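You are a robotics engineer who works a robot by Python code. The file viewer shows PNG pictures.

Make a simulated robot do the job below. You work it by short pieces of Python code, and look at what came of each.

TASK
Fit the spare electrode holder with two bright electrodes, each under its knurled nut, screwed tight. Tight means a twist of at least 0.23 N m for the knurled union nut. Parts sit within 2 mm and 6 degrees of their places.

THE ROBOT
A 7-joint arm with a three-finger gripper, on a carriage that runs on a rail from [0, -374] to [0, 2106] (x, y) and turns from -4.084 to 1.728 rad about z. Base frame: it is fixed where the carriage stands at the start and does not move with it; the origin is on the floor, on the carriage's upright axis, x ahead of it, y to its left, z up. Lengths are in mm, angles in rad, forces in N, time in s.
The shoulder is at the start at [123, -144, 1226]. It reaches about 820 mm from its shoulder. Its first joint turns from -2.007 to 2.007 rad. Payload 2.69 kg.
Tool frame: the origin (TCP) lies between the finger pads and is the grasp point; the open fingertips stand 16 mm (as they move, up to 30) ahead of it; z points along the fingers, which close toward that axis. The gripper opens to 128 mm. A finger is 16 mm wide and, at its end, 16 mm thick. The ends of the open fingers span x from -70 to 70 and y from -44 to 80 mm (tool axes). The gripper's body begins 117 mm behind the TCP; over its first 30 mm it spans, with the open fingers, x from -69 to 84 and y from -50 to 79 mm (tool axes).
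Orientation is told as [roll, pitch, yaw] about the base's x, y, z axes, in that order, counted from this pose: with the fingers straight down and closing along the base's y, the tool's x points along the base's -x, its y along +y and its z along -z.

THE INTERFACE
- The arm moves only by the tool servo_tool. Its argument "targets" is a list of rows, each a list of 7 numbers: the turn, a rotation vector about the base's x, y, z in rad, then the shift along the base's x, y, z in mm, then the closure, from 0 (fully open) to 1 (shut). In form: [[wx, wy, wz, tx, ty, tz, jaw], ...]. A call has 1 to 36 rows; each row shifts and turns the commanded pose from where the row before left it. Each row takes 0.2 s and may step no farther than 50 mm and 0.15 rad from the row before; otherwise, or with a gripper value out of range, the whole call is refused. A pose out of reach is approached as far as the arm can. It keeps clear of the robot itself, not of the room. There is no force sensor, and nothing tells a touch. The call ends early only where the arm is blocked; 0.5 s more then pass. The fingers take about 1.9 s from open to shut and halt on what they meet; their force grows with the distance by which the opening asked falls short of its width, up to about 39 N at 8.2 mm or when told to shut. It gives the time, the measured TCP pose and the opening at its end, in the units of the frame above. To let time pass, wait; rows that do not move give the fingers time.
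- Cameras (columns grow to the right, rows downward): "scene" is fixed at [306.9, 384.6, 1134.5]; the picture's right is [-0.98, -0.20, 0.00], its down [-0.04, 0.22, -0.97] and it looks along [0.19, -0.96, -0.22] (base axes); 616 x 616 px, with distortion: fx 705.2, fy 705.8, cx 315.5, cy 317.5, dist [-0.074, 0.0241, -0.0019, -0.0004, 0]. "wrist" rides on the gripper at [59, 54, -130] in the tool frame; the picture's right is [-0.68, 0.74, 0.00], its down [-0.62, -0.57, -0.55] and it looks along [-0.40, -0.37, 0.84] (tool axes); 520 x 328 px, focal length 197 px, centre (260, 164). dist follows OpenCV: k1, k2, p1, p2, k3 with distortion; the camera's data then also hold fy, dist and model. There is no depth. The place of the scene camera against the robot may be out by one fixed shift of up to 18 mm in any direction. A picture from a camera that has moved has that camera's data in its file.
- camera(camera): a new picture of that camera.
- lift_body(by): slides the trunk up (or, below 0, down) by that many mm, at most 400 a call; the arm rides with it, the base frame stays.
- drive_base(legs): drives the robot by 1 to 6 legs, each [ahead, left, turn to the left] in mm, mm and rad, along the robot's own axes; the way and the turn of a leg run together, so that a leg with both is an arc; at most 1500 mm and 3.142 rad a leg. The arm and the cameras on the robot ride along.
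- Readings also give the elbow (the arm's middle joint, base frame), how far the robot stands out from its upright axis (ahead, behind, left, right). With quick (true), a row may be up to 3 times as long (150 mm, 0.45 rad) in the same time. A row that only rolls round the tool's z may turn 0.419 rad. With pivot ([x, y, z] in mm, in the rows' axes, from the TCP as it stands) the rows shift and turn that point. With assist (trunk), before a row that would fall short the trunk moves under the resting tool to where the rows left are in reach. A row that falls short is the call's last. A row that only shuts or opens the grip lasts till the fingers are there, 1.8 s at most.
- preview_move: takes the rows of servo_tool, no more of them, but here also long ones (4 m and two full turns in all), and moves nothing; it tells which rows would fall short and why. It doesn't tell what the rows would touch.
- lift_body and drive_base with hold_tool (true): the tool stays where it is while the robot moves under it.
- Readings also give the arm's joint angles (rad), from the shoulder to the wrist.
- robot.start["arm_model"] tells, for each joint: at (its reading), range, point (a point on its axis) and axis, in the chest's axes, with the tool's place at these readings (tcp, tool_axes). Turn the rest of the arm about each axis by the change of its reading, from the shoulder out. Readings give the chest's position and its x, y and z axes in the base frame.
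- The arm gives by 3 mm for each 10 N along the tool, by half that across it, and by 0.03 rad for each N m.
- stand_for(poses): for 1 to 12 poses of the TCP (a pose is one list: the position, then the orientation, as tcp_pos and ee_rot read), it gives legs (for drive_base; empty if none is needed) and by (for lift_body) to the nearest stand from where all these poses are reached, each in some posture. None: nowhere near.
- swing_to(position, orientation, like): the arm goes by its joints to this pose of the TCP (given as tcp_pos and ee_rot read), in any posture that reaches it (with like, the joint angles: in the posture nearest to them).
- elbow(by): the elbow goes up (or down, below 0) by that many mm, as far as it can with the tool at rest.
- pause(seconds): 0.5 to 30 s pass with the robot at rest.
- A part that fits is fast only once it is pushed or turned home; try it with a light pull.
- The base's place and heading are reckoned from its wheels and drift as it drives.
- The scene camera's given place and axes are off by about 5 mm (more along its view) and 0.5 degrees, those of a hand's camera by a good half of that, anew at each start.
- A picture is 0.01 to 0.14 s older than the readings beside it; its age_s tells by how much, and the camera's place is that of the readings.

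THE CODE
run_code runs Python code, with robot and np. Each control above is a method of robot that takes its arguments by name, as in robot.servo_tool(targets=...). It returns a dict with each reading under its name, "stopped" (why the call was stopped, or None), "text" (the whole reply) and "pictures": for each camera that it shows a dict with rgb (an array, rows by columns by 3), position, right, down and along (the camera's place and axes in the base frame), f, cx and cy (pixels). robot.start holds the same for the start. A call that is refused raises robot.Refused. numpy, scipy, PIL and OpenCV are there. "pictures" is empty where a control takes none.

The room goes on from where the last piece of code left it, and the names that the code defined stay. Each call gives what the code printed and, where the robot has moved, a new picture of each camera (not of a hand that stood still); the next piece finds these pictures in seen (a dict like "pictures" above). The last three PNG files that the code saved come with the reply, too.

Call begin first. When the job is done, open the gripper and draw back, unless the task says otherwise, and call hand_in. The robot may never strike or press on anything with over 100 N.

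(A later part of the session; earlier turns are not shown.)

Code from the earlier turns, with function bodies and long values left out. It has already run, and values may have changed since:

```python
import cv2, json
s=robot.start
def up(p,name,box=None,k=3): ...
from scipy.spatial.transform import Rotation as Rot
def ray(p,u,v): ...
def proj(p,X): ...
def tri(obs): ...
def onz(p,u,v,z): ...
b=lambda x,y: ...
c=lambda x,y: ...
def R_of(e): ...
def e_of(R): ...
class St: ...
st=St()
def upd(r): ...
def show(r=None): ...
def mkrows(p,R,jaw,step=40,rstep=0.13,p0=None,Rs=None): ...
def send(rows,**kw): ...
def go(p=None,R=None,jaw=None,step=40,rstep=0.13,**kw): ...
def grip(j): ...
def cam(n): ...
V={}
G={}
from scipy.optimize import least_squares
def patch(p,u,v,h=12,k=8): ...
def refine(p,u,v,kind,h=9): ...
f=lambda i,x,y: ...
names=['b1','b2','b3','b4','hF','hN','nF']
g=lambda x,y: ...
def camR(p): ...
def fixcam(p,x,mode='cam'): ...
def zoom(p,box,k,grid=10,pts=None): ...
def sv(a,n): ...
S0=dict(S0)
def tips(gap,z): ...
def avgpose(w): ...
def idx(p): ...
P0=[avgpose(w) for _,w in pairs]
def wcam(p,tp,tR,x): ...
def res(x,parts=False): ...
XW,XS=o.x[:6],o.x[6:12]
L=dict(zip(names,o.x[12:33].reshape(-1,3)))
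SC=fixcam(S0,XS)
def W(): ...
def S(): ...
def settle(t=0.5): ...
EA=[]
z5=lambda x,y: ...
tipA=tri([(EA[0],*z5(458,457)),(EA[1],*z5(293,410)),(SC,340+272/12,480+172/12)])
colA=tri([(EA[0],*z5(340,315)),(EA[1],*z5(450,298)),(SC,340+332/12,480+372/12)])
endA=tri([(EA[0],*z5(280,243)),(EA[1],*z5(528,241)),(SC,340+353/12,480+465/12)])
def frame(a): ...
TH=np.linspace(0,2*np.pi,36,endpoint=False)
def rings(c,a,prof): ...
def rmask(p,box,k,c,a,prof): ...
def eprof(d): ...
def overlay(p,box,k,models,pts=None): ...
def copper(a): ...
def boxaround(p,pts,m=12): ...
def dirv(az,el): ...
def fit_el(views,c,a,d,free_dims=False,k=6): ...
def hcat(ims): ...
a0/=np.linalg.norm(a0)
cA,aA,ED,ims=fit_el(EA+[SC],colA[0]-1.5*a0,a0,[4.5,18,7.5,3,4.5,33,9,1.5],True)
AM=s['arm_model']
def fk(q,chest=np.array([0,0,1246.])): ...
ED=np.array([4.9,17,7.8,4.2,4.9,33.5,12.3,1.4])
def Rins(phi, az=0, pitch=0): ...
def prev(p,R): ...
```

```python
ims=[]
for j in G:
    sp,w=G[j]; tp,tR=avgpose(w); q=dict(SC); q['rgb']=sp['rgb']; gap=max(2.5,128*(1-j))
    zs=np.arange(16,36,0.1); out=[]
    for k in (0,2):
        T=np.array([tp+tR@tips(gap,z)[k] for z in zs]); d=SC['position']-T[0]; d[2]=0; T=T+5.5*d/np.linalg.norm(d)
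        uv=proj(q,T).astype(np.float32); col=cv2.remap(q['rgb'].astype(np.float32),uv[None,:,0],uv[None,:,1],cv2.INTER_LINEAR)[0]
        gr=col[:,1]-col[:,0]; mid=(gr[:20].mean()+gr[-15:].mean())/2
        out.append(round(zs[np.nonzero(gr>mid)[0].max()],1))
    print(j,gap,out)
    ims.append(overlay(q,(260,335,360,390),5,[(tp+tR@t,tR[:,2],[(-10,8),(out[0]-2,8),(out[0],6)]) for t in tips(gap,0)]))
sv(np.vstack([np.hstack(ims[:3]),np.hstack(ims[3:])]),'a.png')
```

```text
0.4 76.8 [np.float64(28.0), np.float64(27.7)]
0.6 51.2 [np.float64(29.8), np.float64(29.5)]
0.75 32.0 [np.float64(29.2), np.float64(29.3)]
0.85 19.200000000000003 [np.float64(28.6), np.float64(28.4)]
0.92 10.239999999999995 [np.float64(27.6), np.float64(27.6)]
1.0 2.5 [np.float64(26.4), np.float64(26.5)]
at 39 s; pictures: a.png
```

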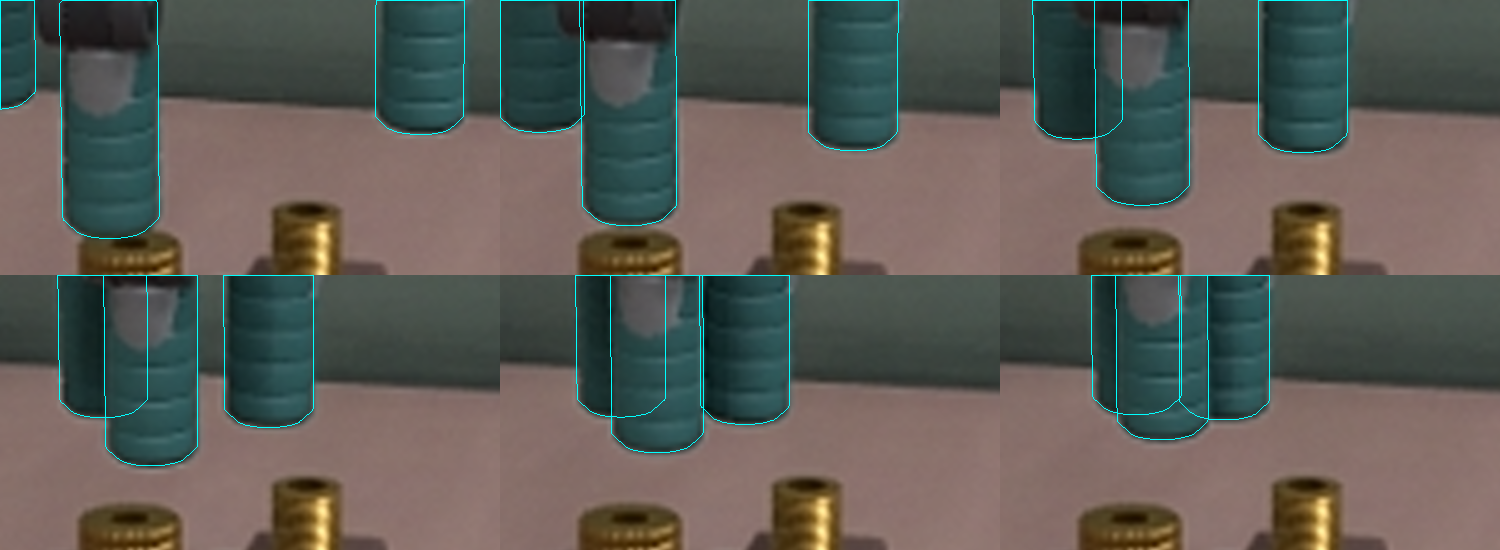

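```python
go([400,-300,960],R_of([0,0,0.76]),jaw=0.7); show()
r=robot.lift_body(by=-120,hold_tool=True); upd(r); print(r['text'])
st.cp=st.p.copy(); st.cR=st.R.copy()
print(prev([437,-419,940],Rins(300)))
```

```text
t 40.0 p [398.1, -302.7, 961.3] e [-0.004, -0.002, 0.759] gap 41.1 q [0.77, -0.061, 0.635, 2.232, -0.072, 0.312, -1.553] elb [322.3, -241.1, 1453.8] stop None
clock: 42.3
tcp_pos: [398.9, -301.9, 960.2]
ee_rot: [-0.004, -0.003, 0.758]
finger_gap: 38.6
joint angles: [0.778, -0.077, 0.29, 2.131, -0.216, 0.836, -1.677]
elbow: [259.1, -182.7, 1391.6]
trunk travel left (down, up): [-743.0, 247.0]
robot x, y, heading: [0.0, -0.5, 0.004]
stands out: [469.0, 218.0, 2317.0, 584.0]
chest position: [-0.7, 0.6, 1126.6]
chest axes: [[1.0, 0.0, 0.0], [0.0, 1.0, 0.0], [0.0, 0.0, 1.0]]
every row is in reach
at 42 s; pictures: scene, wrist
```

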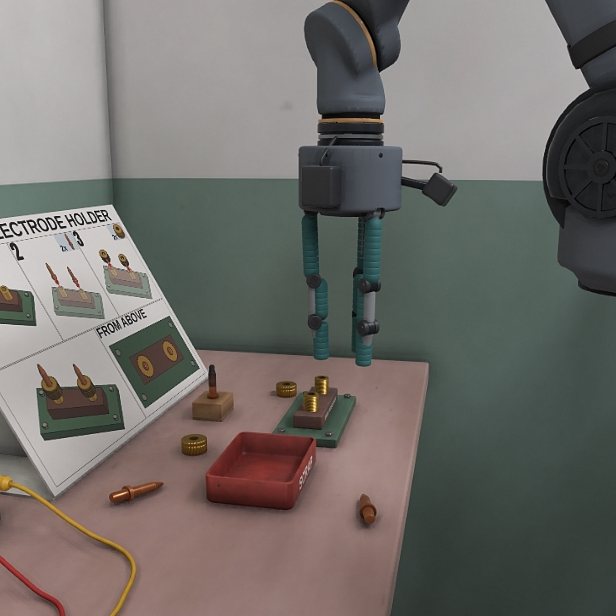

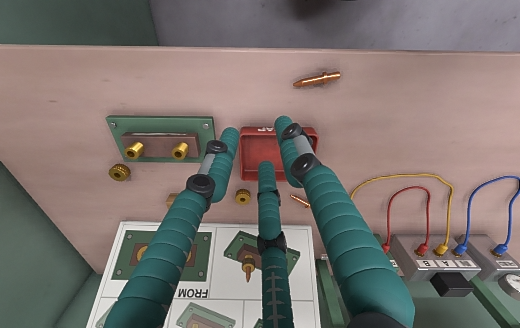

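```python
def slerp(Ra,Rb,f): return Rot.from_rotvec(f*Rot.from_matrix(Rb@Ra.T).as_rotvec()).as_matrix()@Ra
Ra=st.cR.copy()
go([425,-400,960],slerp(Ra,Rins(300),0.5),rstep=0.1); show(); a1=S()
go([437,-419,950],Rins(300),rstep=0.1); settle(); print(st.last['text']); a2=S(); w=W()
print(st.p-st.cp,Rot.from_matrix(st.R@Rins(300).T).as_rotvec())
sv(np.hstack([a1['rgb'],a2['rgb']]),'a.png')
sv(zoom(w,(130,60,390,260),5,pts=proj(w,[L[n] for n in names])),'b.png')
```

```text
t 46.0 p [425.6, -400.1, 961.4] e [-0.816, 0.099, 1.269] gap 38.6 q [1.979, -1.34, 0.564, 2.224, -0.25, -0.56, -1.381] elb [144.3, -255.9, 1358.6] stop None
STOPPED clock: 47.0
tcp_pos: [425.8, -402.7, 959.2]
ee_rot: [-0.924, 0.142, 1.322]
finger_gap: 38.6
joint angles: [1.948, -1.25, 0.623, 2.314, -0.182, -0.86, -1.422]
elbow: [151.9, -271.4, 1349.0]
joints allow a turn about the tool's z of: [4.363, -1.571]
trunk travel left (down, up): [-752.0, 238.0]
robot x, y, heading: [0.0, -0.4, 0.004]
stands out: [470.0, 219.0, 2316.0, 584.0]
chest position: [0.6, -0.3, 1135.1]
chest axes: [[1.0, 0.0, 0.0001], [0.0, 1.0, -0.0001], [-0.0001, 0.0001, 1.0]]
stopped in row 3: the arm was blocked (arm near the robot's body); the commanded pose is now the measured one
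clock: 47.5
tcp_pos: [426.1, -402.9, 959.3]
ee_rot: [-0.924, 0.142, 1.322]
finger_gap: 38.6
joint angles: [1.948, -1.251, 0.623, 2.313, -0.182, -0.859, -1.422]
elbow: [151.9, -271.4, 1349.0]
trunk travel left (down, up): [-752.0, 238.0]
robot x, y, heading: [0.0, -0.5, 0.004]
stands out: [470.0, 219.0, 2317.0, 584.0]
chest position: [0.6, -0.5, 1135.1]
chest axes: [[1.0, 0.0, 0.0001], [0.0, 1.0, 0.0001], [-0.0001, -0.0001, 1.0]]
[ 0.3 -0.2  0.1] [ 0.445  0.568 -0.451]
at 48 s; pictures: scene, wrist, a.png, b.png
```

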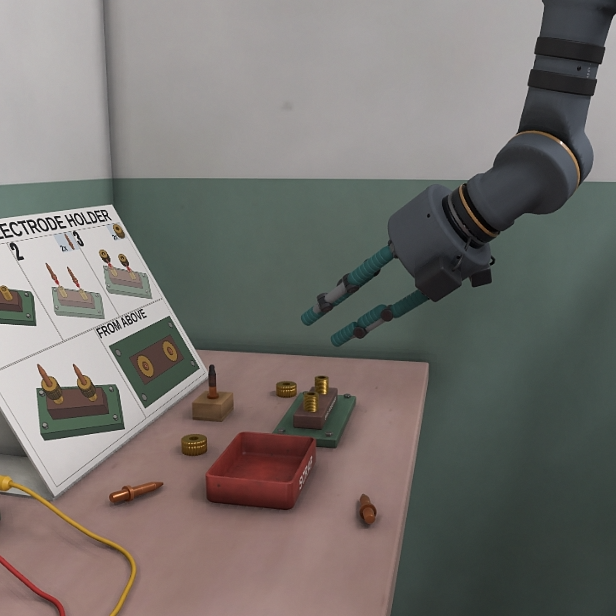

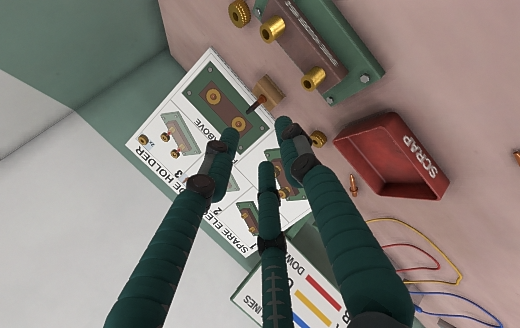

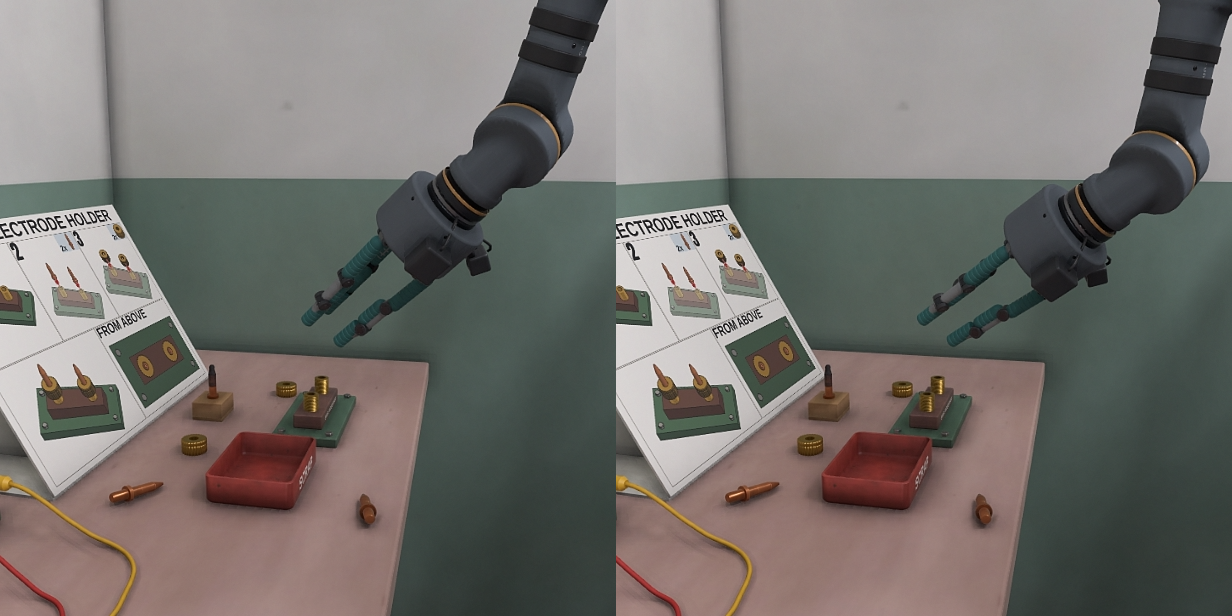

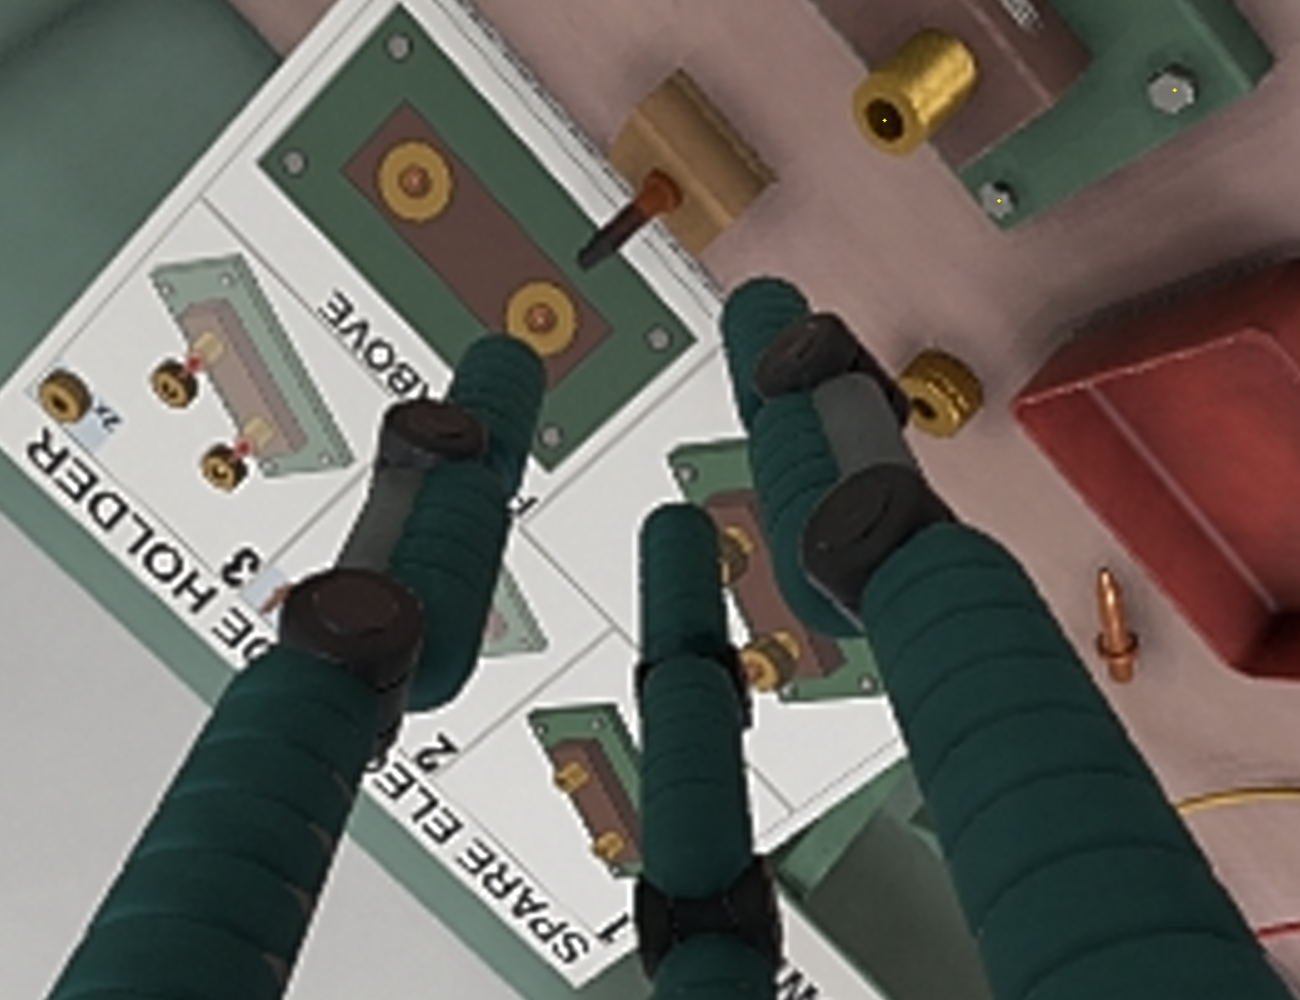

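```python
RNG=np.array(AM['range'])
def ik(p,R,q0,chest=None,q1=None):
    chest=np.array(st.last['chest position']) if chest is None else np.array(chest,float)
    q0=np.clip(np.array(q0,float),RNG[:,0]+1e-3,RNG[:,1]-1e-3)
    def r_(q):
        t,Rt,_=fk(q,chest); return np.r_[t-p,200*Rot.from_matrix(Rt@R.T).as_rotvec(),(q[0]-(q0[0] if q1 is None else q1))*20]
    o=least_squares(r_,q0,bounds=(RNG[:,0],RNG[:,1])); return o.x,np.linalg.norm(o.fun[:6])
for nm,p,R in [('now',st.p,st.R),('lev950',[437,-419,950],Rins(300)),('levN',[437,-419,872],Rins(300)),('levF',[437,-487,872],Rins(300))]:
    for q1 in [0.6,1.0,1.4]:
        for seed in ([q1,0.3,0.6,2.2,-0.9,-1.2,-0.8],):
            q,e=ik(np.array(p),R,seed,q1=q1); pts=fk(q,np.array(st.last['chest position']))[2]; print(nm,q,round(e,2),pts[3],pts[5])
```

```text
now [ 0.6    0.864  0.578  2.497 -0.871 -1.056 -1.388] 0.0 [ 210.023 -274.365 1356.496] [ 215.415 -324.734 1126.339]
now [ 0.776  0.6    0.563  2.566 -0.746 -1.08  -1.438] 1.63 [ 207.965 -289.94  1359.295] [ 215.338 -327.429 1126.746]
now [ 0.837  0.507  0.559  2.566 -0.733 -1.072 -1.428] 4.74 [ 206.624 -294.434 1360.016] [ 215.398 -332.564 1127.62 ]
lev950 [ 0.6    1.071  1.289  1.806 -1.052 -1.918 -1.429] 0.0 [ 161.595 -373.355 1181.157] [ 157. -419.  950.]
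lev950 [ 1.     0.53   1.273  2.01  -0.911 -1.919 -1.617] 0.0 [ 156.938 -417.247 1185.66 ] [ 157. -419.  950.]
lev950 [ 1.4   -0.088  1.274  2.068 -0.664 -1.984 -1.635] 0.0 [ 160.098 -430.679 1185.357] [ 157. -419.  950.]
levN [ 0.6    1.071  1.558  1.545 -1.052 -1.916 -1.438] 0.0 [ 161.398 -375.308 1103.538] [ 157. -419.  872.]
levN [ 1.     0.53   1.544  1.753 -0.911 -1.92  -1.63 ] 0.0 [ 157.065 -420.392 1107.662] [ 157. -419.  872.]
levN [ 1.4   -0.088  1.546  1.81  -0.662 -1.989 -1.646] 0.0 [ 160.877 -433.626 1107.181] [ 157. -419.  872.]
levF [ 0.6    1.054  1.65   1.128 -1.011 -1.953 -1.095] 0.0 [ 166.618 -371.663 1077.288] [ 157. -487.  872.]
levF [ 1.     0.538  1.578  1.421 -0.926 -1.904 -1.34 ] 0.0 [ 154.797 -419.356 1097.739] [ 157. -487.  872.]
levF [ 1.4   -0.036  1.564  1.506 -0.759 -1.89  -1.419] 0.0 [ 146.398 -436.487 1101.945] [ 157. -487.  872.]
at 48 s; pictures: none, as the robot has not moved
```

```python
def sync(r=None):
    if r is not None: upd(r)
    st.cp=st.p.copy(); st.cR=st.R.copy()
sync(robot.lift_body(by=50)); show()
def simswing(qb):
    qa=np.array(st.last['joint angles'])
    for t in np.linspace(0,1,6):
        p,R,pts=fk(qa+(qb-qa)*t,np.array(st.last['chest position'])); print('  ',p.round(0),R[:,2].round(2),'wrist',pts[5].round(0),'elb',pts[3].round(0))
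q,e=ik(np.array([437,-460,970]),Rins(300),[1.0,0.5,1.3,2,-0.9,-1.9,-1.6]); print(q,e); simswing(q)
```

```text
t 48.7 p [425.0, -403.3, 1009.5] e [-0.919, 0.141, 1.321] gap 38.6 q [1.981, -1.288, 0.628, 2.29, -0.19, -0.84, -1.419] elb [148.2, -270.8, 1396.0] stop None
[ 1.     0.532  1.388  1.731 -0.917 -1.91  -1.458] 8.527989722175029e-14
   [ 425. -403. 1010.] [ 0.75 -0.28 -0.6 ] wrist [ 215. -324. 1177.] elb [ 149. -269. 1396.]
   [ 456. -458. 1003.] [ 0.83 -0.27 -0.49] wrist [ 224. -383. 1141.] elb [ 174. -325. 1364.]
   [ 472. -492.  994.] [ 0.9  -0.22 -0.38] wrist [ 221. -430. 1102.] elb [ 186. -372. 1328.]
   [ 474. -505.  985.] [ 0.95 -0.16 -0.27] wrist [ 208. -460. 1060.] elb [ 186. -405. 1288.]
   [ 461. -494.  976.] [ 0.99 -0.08 -0.14] wrist [ 185. -471. 1015.] elb [ 175. -422. 1246.]
   [ 437. -460.  970.] [ 1. -0. -0.] wrist [ 157. -460.  970.] elb [ 155. -420. 1202.]
at 49 s; pictures: scene, wrist
```

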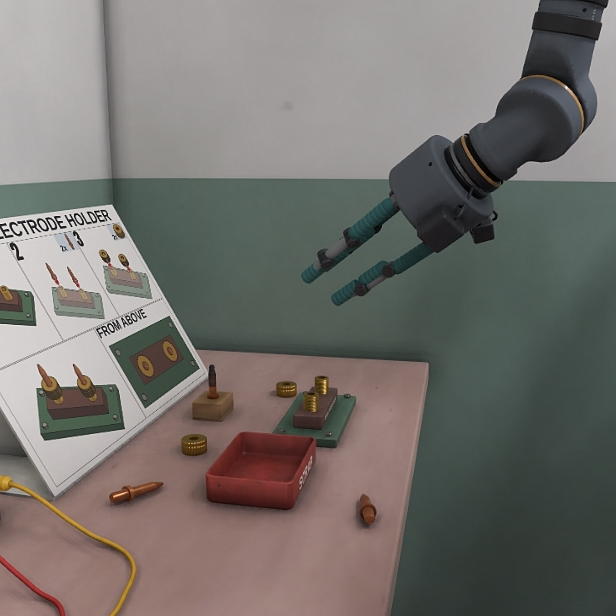

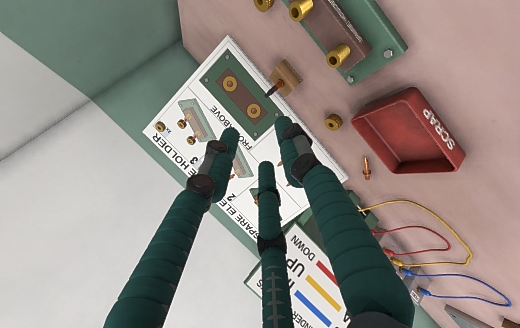

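```python
def swing(p,R,q):
    r=robot.swing_to(position=[float(x) for x in p],orientation=[float(x) for x in e_of(R)],like=[float(x) for x in q]); sync(r); show(); return r
swing([437,-460,970],Rins(300),q)
if not st.last['stopped']:
    print(prev([437,-487,872],Rins(300)))
    go([437,-487,915],Rins(300)); settle(); show(); print(st.last['chest position'],st.p-st.cp,Rot.from_matrix(st.R@Rins(300).T).as_rotvec())
    w=W();a2=S()
    sv(zoom(w,(130,0,390,200),5,pts=proj(w,[L[n] for n in names])),'b.png')
    sv(overlay(a2,(260,280,500,440),6,[(w['tp']+w['tR']@t,w['tR'][:,2],[(-10,8),(27.5,8),(29.5,6)]) for t in tips(38.4,0)]),'a.png')
```

```text
t 52.4 p [437.6, -460.8, 970.7] e [-1.569, 0.523, 1.572] gap 38.6 q [1.005, 0.525, 1.374, 1.749, -0.916, -1.909, -1.461] elb [154.0, -420.4, 1204.6] stop None
every row is in reach
t 53.7 p [437.7, -485.1, 916.0] e [-1.569, 0.524, 1.573] gap 38.6 q [1.058, 0.457, 1.58, 1.445, -0.906, -1.901, -1.367] elb [154.4, -421.8, 1142.1] stop None
[0.4, 0.3, 1181.0] [0.7 1.9 1. ] [-0.     0.002  0.001]
at 54 s; pictures: scene, wrist, b.png, a.png
```

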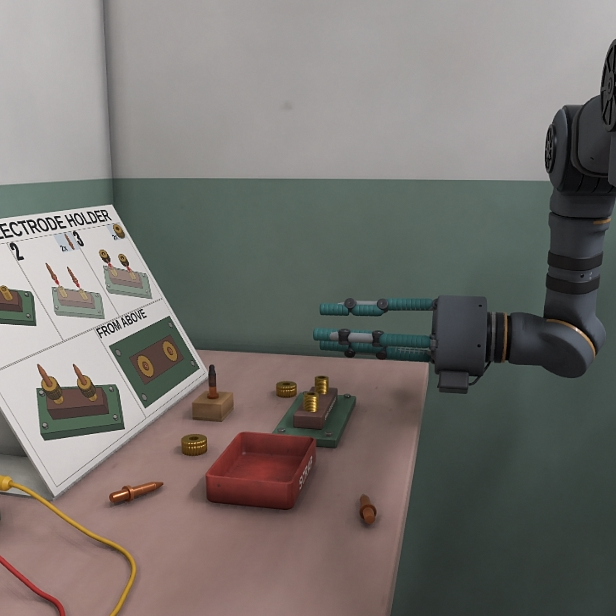

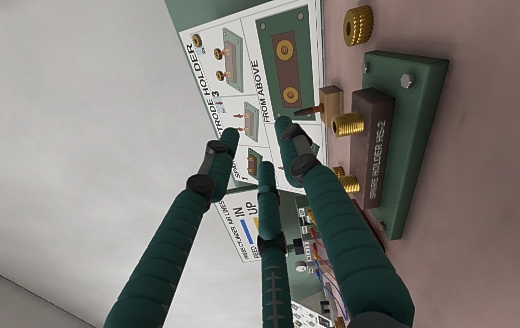

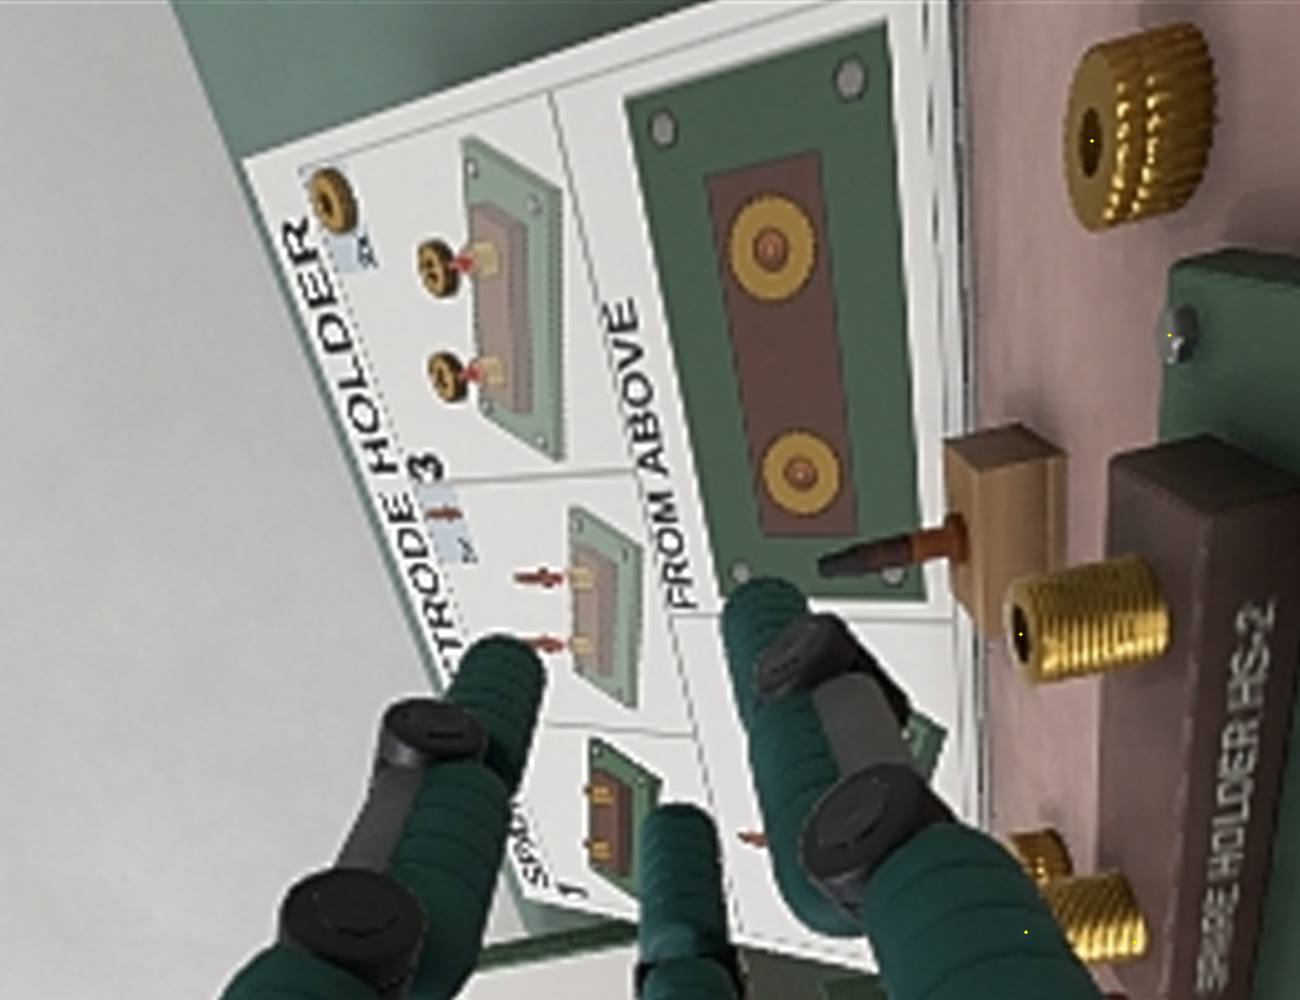

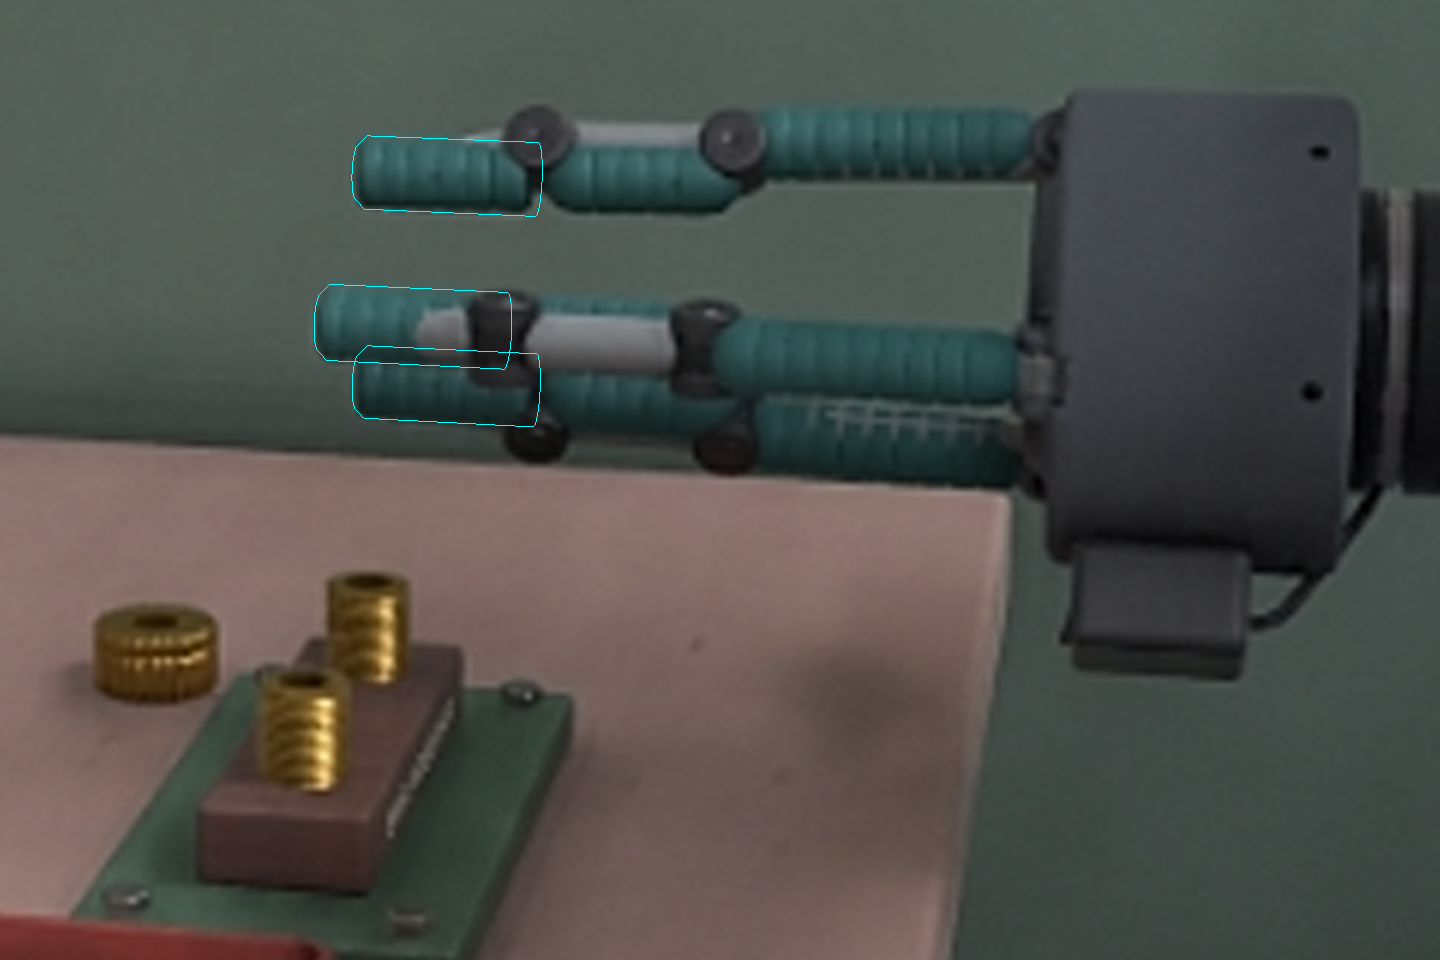

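```python
def swing(p,R,q):
    r=robot.swing_to(position=[float(x) for x in p],orientation=[float(x) for x in e_of(R)],like=[float(x) for x in q]); sync(r)
    if not r['stopped']: st.cp=np.array(p,float); st.cR=R.copy()
    show(); return r
def grasp_pose(c,a,t=25.2,lat=5.0,z=828.7,phi=303.7):
    az=np.arctan2(a[1],a[0]); yaw=az-np.pi+np.radians(phi); yaw=(yaw+np.pi)%(2*np.pi)-np.pi
    R=R_of([0,0,yaw]); sdir=R@np.array([np.cos(np.radians(210)),np.sin(np.radians(210)),0])
    p=c+a*t-lat*sdir; p[2]=z; return p,R
pg,Rg=grasp_pose(cA,aA); print(pg,e_of(Rg))
go([437,-470,970]); 
q,e=ik(np.array([410,-330,960]),Rg,[0.8,0,0.6,2.1,-0.1,0.4,-1.6]); print(q,e); simswing(q)
```

```text
[ 365.294 -238.822  828.7  ] [0.    0.    0.824]
[ 0.8   -0.064  0.498  2.069 -0.171  0.667 -1.731] 1.9233069629863164e-13
   [ 437. -468.  970.] [ 1.   -0.   -0.01] wrist [ 157. -467.  972.] elb [ 155. -421. 1203.]
   [ 474. -542.  936.] [ 0.91 -0.25 -0.33] wrist [ 219. -473. 1028.] elb [ 205. -404. 1253.]
   [ 475. -573.  918.] [ 0.7  -0.4  -0.59] wrist [ 280. -460. 1084.] elb [ 247. -372. 1300.]
   [ 455. -548.  916.] [ 0.43 -0.43 -0.8 ] wrist [ 335. -429. 1139.] elb [ 278. -329. 1345.]
   [ 430. -464.  928.] [ 0.18 -0.28 -0.94] wrist [ 380. -385. 1192.] elb [ 294. -278. 1384.]
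   [ 410. -330.  960.] [-0.  0. -1.] wrist [ 410. -330. 1240.] elb [ 294. -225. 1417.]
at 54 s; pictures: scene, wrist
```

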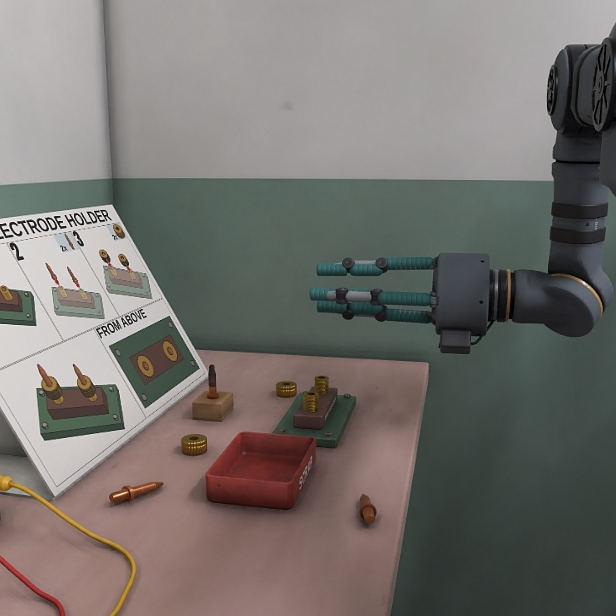

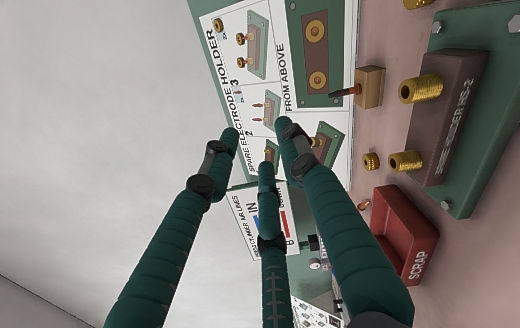

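```python
go([437,-470,1010]); show()
q,e=ik(np.array([410,-340,1000]),Rg,[0.8,0,0.6,2.1,-0.1,0.4,-1.6]); print(q,e); simswing(q)
swing([410,-340,1000],Rg,q)
def fine(p,R=None,n=3,tol=0.35):
    # trim the commanded pose until the measured one is at p, R
    R=st.cR.copy() if R is None else R
    for i in range(n):
        settle(); w=W(); e=np.array(p)-w['tp']; er=Rot.from_matrix(R@w['tR'].T).as_rotvec()
        if np.abs(e).max()<tol and np.abs(er).max()<0.004: break
        if i<n-1: send([list(er*0.8)+list(e*0.9)+[st.jaw]])
    print('fine err',e,er); return w
def fing(w,gap=None):
    gap=st.last['finger_gap'] if gap is None else gap
    z=np.interp(gap,[2.5,10,19,32,51,77,128],[26.4,27.6,28.5,29.3,29.7,28,16])
    return [(w['tp']+w['tR']@t,w['tR'][:,2],[(-5,8),(z-2,8),(z,6)]) for t in tips(gap,0)]
if not st.last['stopped']:
    go(pg+[0,0,70],Rg,jaw=0.71); show()
    go(pg+[0,0,20],Rg); w=fine(pg+[0,0,20],Rg); show(); sc=S()
    m=[(cA,aA,eprof(ED))]
    sv(hcat([overlay(w,(210,90,320,200),8,m),overlay(sc,(315,440,425,550),8,m+fing(w))]),'a.png')
```

```text
t 55.1 p [436.8, -467.3, 1011.1] e [-1.564, 0.524, 1.573] gap 38.6 q [0.993, 0.545, 1.236, 1.827, -0.927, -1.899, -1.405] elb [154.0, -412.6, 1244.3] stop None
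[ 0.8   -0.041  0.417  1.989 -0.224  0.856 -1.807] 2.279353961187149e-13
   [ 437. -468. 1011.] [ 1.   -0.   -0.01] wrist [ 157. -467. 1013.] elb [ 155. -414. 1242.]
   [ 470. -550.  974.] [ 0.9  -0.27 -0.33] wrist [ 217. -473. 1067.] elb [ 202. -392. 1287.]
   [ 465. -589.  957.] [ 0.67 -0.45 -0.59] wrist [ 277. -462. 1122.] elb [ 240. -358. 1330.]
   [ 441. -567.  956.] [ 0.39 -0.48 -0.79] wrist [ 332. -434. 1177.] elb [ 267. -314. 1368.]
   [ 420. -481.  968.] [ 0.15 -0.32 -0.94] wrist [ 378. -392. 1230.] elb [ 280. -265. 1402.]
   [ 410. -340. 1000.] [-0.  0. -1.] wrist [ 410. -340. 1280.] elb [ 278. -215. 1429.]
t 58.9 p [409.2, -340.2, 1000.2] e [-0.002, 0.005, 0.828] gap 38.6 q [0.766, 0.003, 0.424, 1.997, -0.227, 0.838, -1.81] elb [282.3, -211.5, 1433.1] stop None
t 60.3 p [365.8, -237.0, 901.0] e [0.0, 0.003, 0.828] gap 36.7 q [0.632, 0.042, 0.552, 2.527, -0.066, 0.073, -1.47] elb [325.6, -207.6, 1410.9] stop None
fine err [0.165 0.227 0.116] [ 0.003 -0.002 -0.004]
t 61.7 p [365.0, -238.8, 849.2] e [0.0, 0.005, 0.827] gap 36.7 q [0.635, 0.038, 0.777, 2.498, 0.061, -0.152, -1.487] elb [361.0, -236.5, 1362.4] stop None
at 62 s; pictures: scene, wrist, a.png
```

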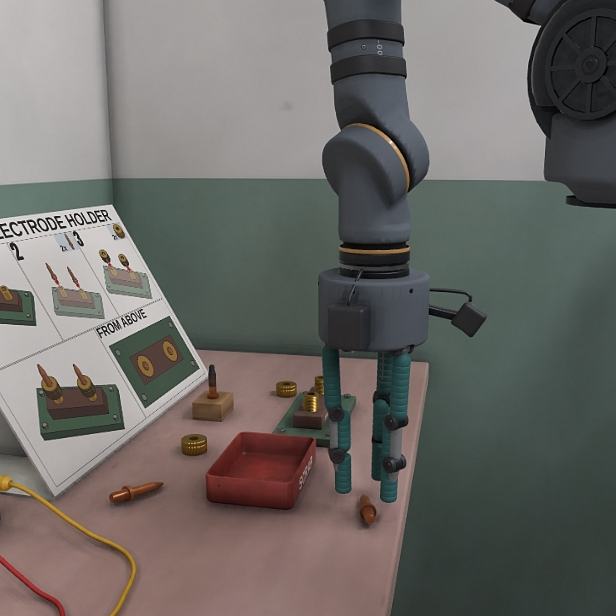

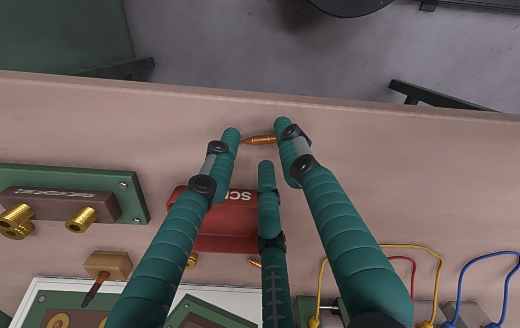

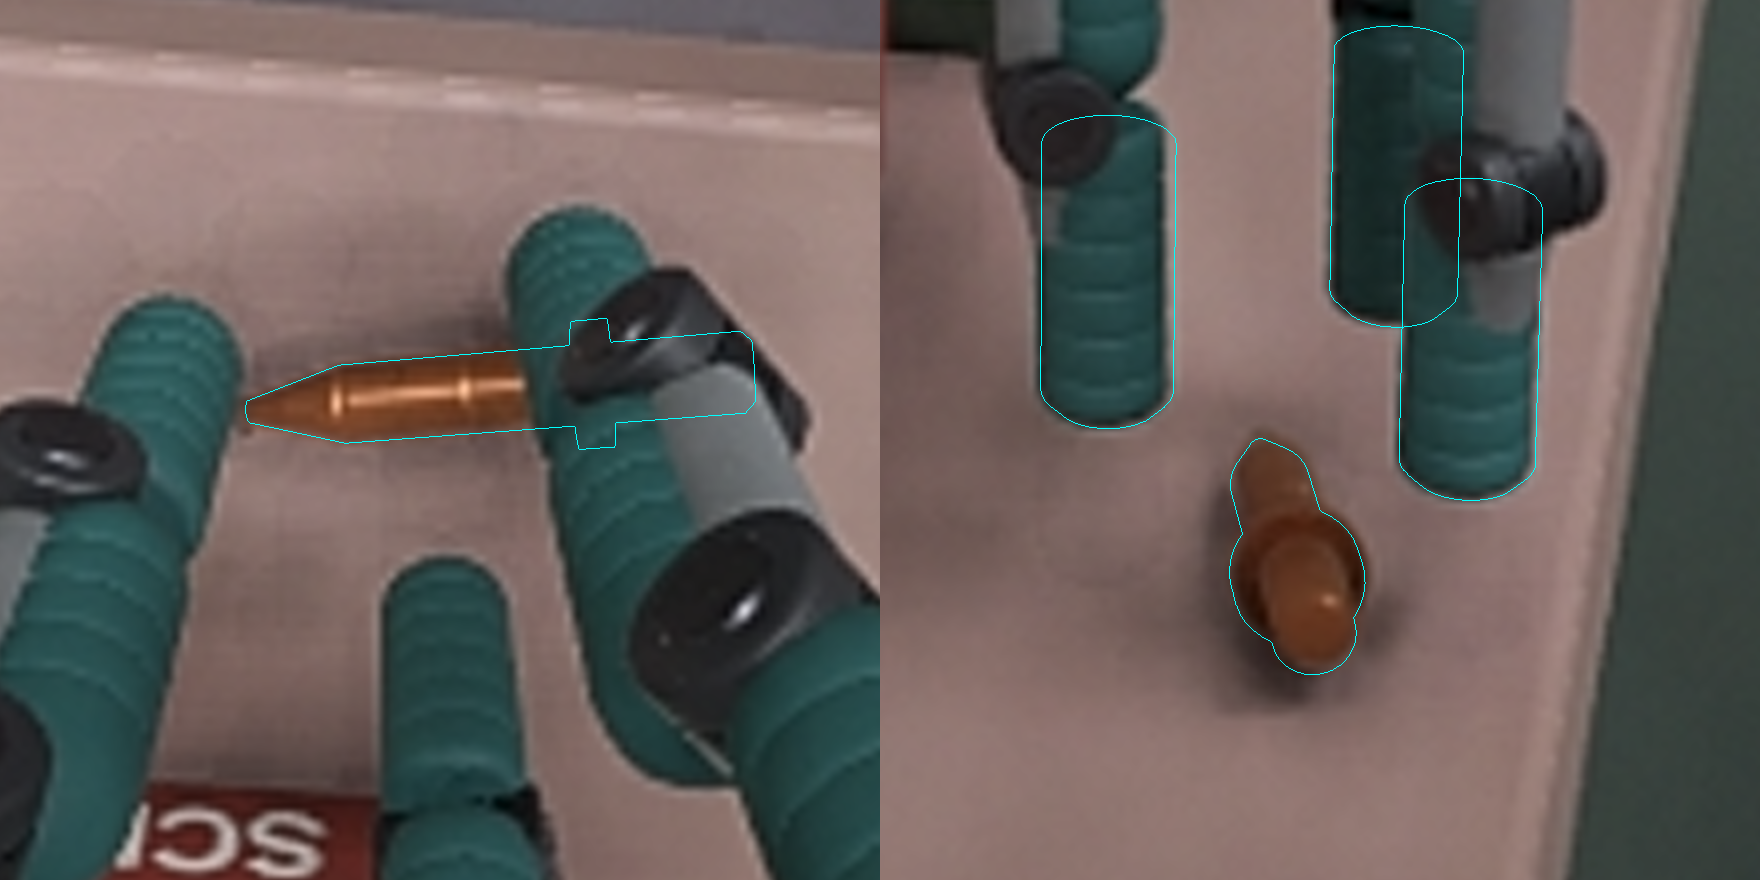

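```python
go(st.cp+[0,0,-16],step=8); w=fine(pg+[0,0,4],Rg); print(st.cp-w['tp'])
for i in range(5):
    go(st.cp+[0,0,-1]); settle(); w=W(); print(st.cp,w['tp'],st.p,st.last['chest position'])
sc=S()
sv(hcat([overlay(w,(210,90,320,200),8,m),overlay(sc,(315,440,425,550),8,m+fing(w))]),'a.png')
```

```text
fine err [1.556 0.09  0.291] [-0.006 -0.004 -0.003]
[ 0.484 -0.19   0.253]
[ 364.222 -239.101  831.662] [ 364.157 -239.455  832.319] [ 365.  -238.9  832.5] [-0.6, 0.6, 1184.7]
[ 364.222 -239.101  830.662] [ 363.879 -238.272  830.303] [ 364.3 -238.4  830.5] [-0.6, 0.6, 1184.7]
[ 364.222 -239.101  829.662] [ 364.338 -240.061  829.624] [ 364.4 -240.5  828.9] [-0.8, 0.8, 1184.7]
[ 364.222 -239.101  828.662] [ 363.879 -239.741  829.522] [ 364.4 -240.4  828.9] [-0.8, 0.8, 1184.7]
[ 364.222 -239.101  827.662] [ 363.82  -239.724  829.423] [ 364.3 -240.4  828.8] [-1.0, 0.9, 1184.7]
at 70 s; pictures: scene, wrist, a.png
```

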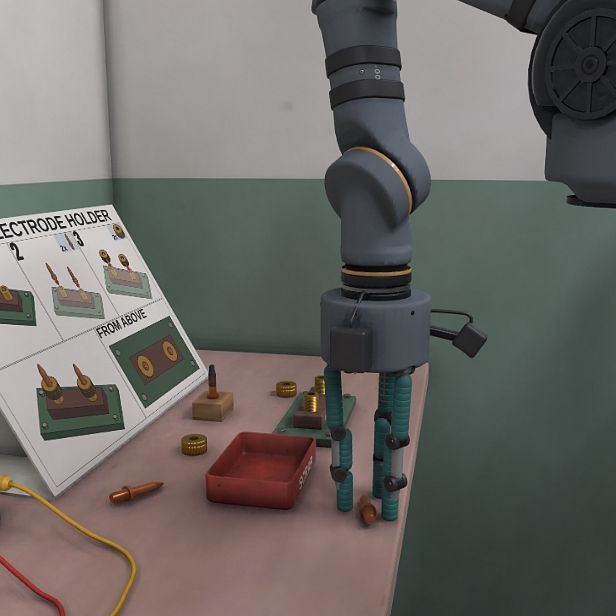

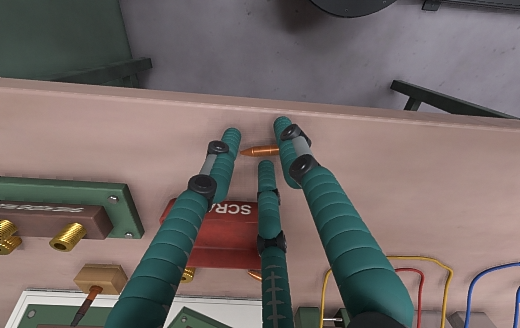

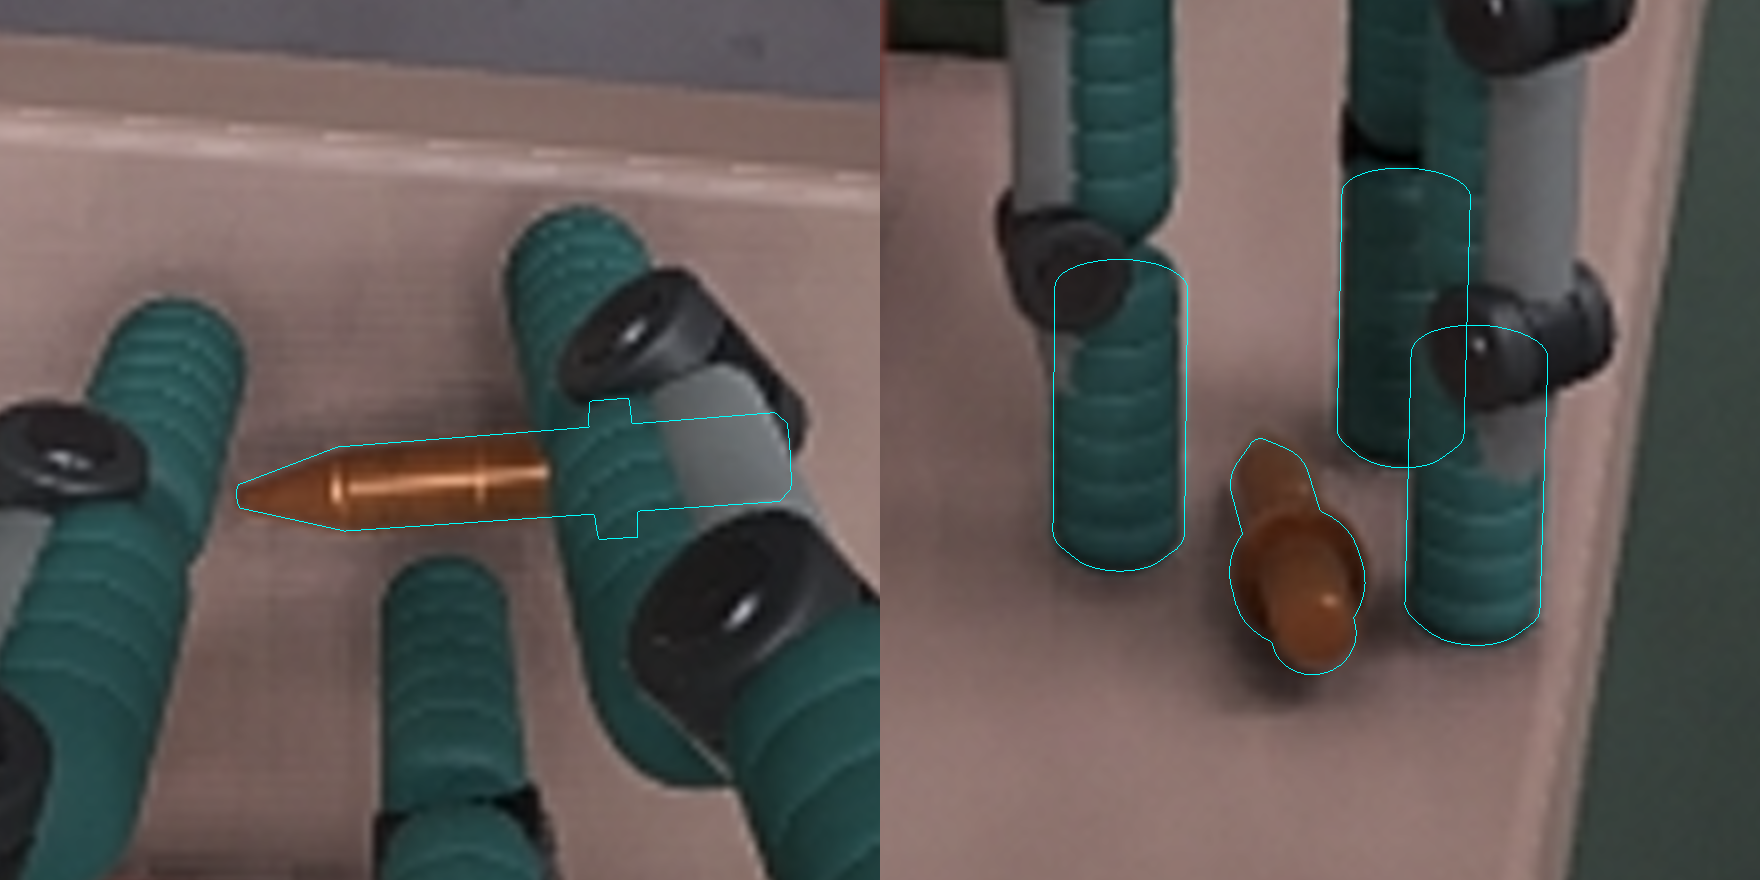

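```python
J=lambda gap:1-gap/128
go(st.cp+[0.8,0.5,0.8])
send([[0,0,0,0,0,0,J(g_)] for g_ in np.arange(33,12.9,-2)]); settle(); show()
w=W();sc=S()
sv(hcat([overlay(w,(210,90,320,200),8,m),overlay(sc,(315,440,425,550),8,m+fing(w))]),'a.png')
```

```text
t 74.1 p [364.7, -237.3, 828.1] e [-0.001, -0.001, 0.827] gap 16.4 q [0.634, 0.051, 0.866, 2.473, 0.058, -0.229, -1.45] elb [374.0, -247.9, 1348.1] stop None
at 74 s; pictures: scene, wrist, a.png
```

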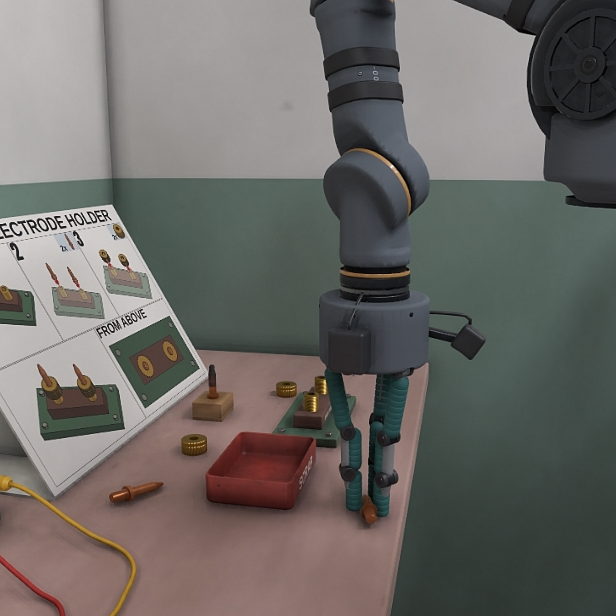

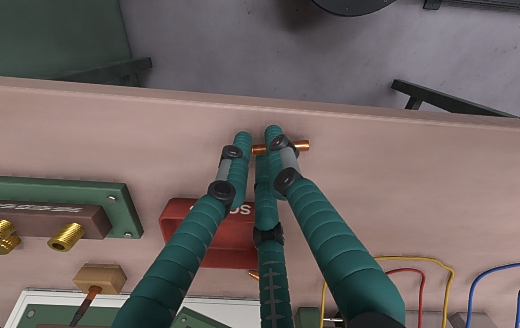

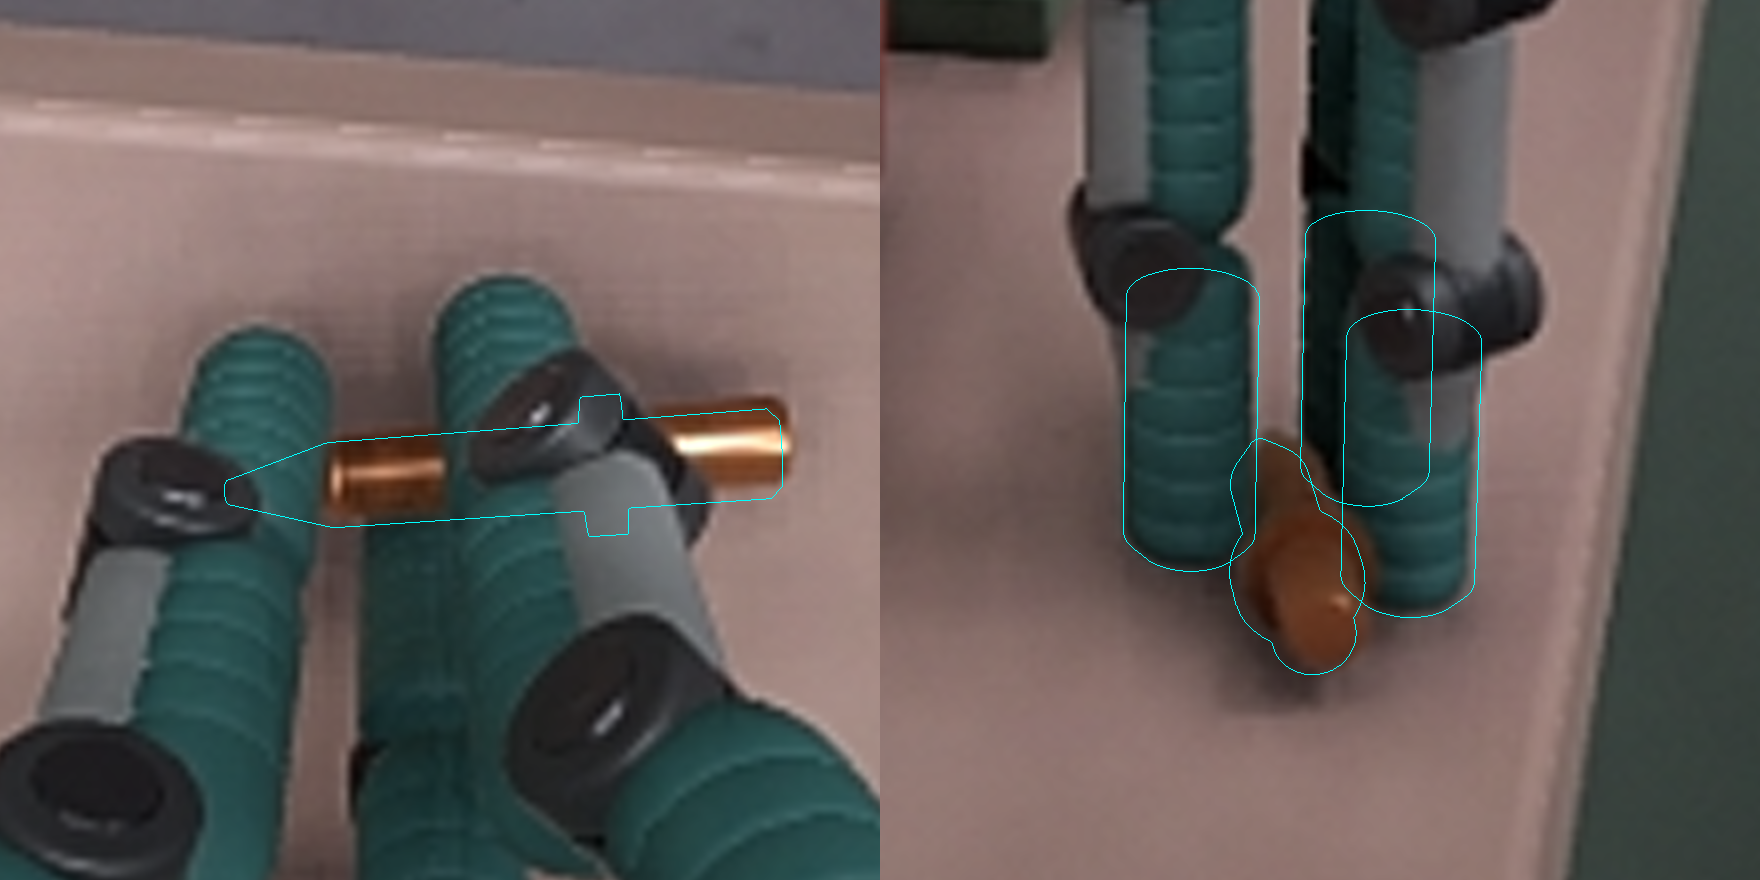

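```python
w_g=w
go(st.cp+[0,0,12],step=4); settle(); show(); w=W(); sc=S()
sv(hcat([zoom(w_g,(215,110,325,180),6),zoom(w,(215,110,325,180),6),zoom(sc,(330,470,400,540),6)]),'a.png')
```

```text
t 75.6 p [365.6, -238.1, 840.3] e [-0.001, -0.001, 0.827] gap 16.4 q [0.635, 0.045, 0.815, 2.487, 0.047, -0.185, -1.461] elb [369.4, -240.6, 1356.0] stop None
at 76 s; pictures: scene, wrist, a.png
```

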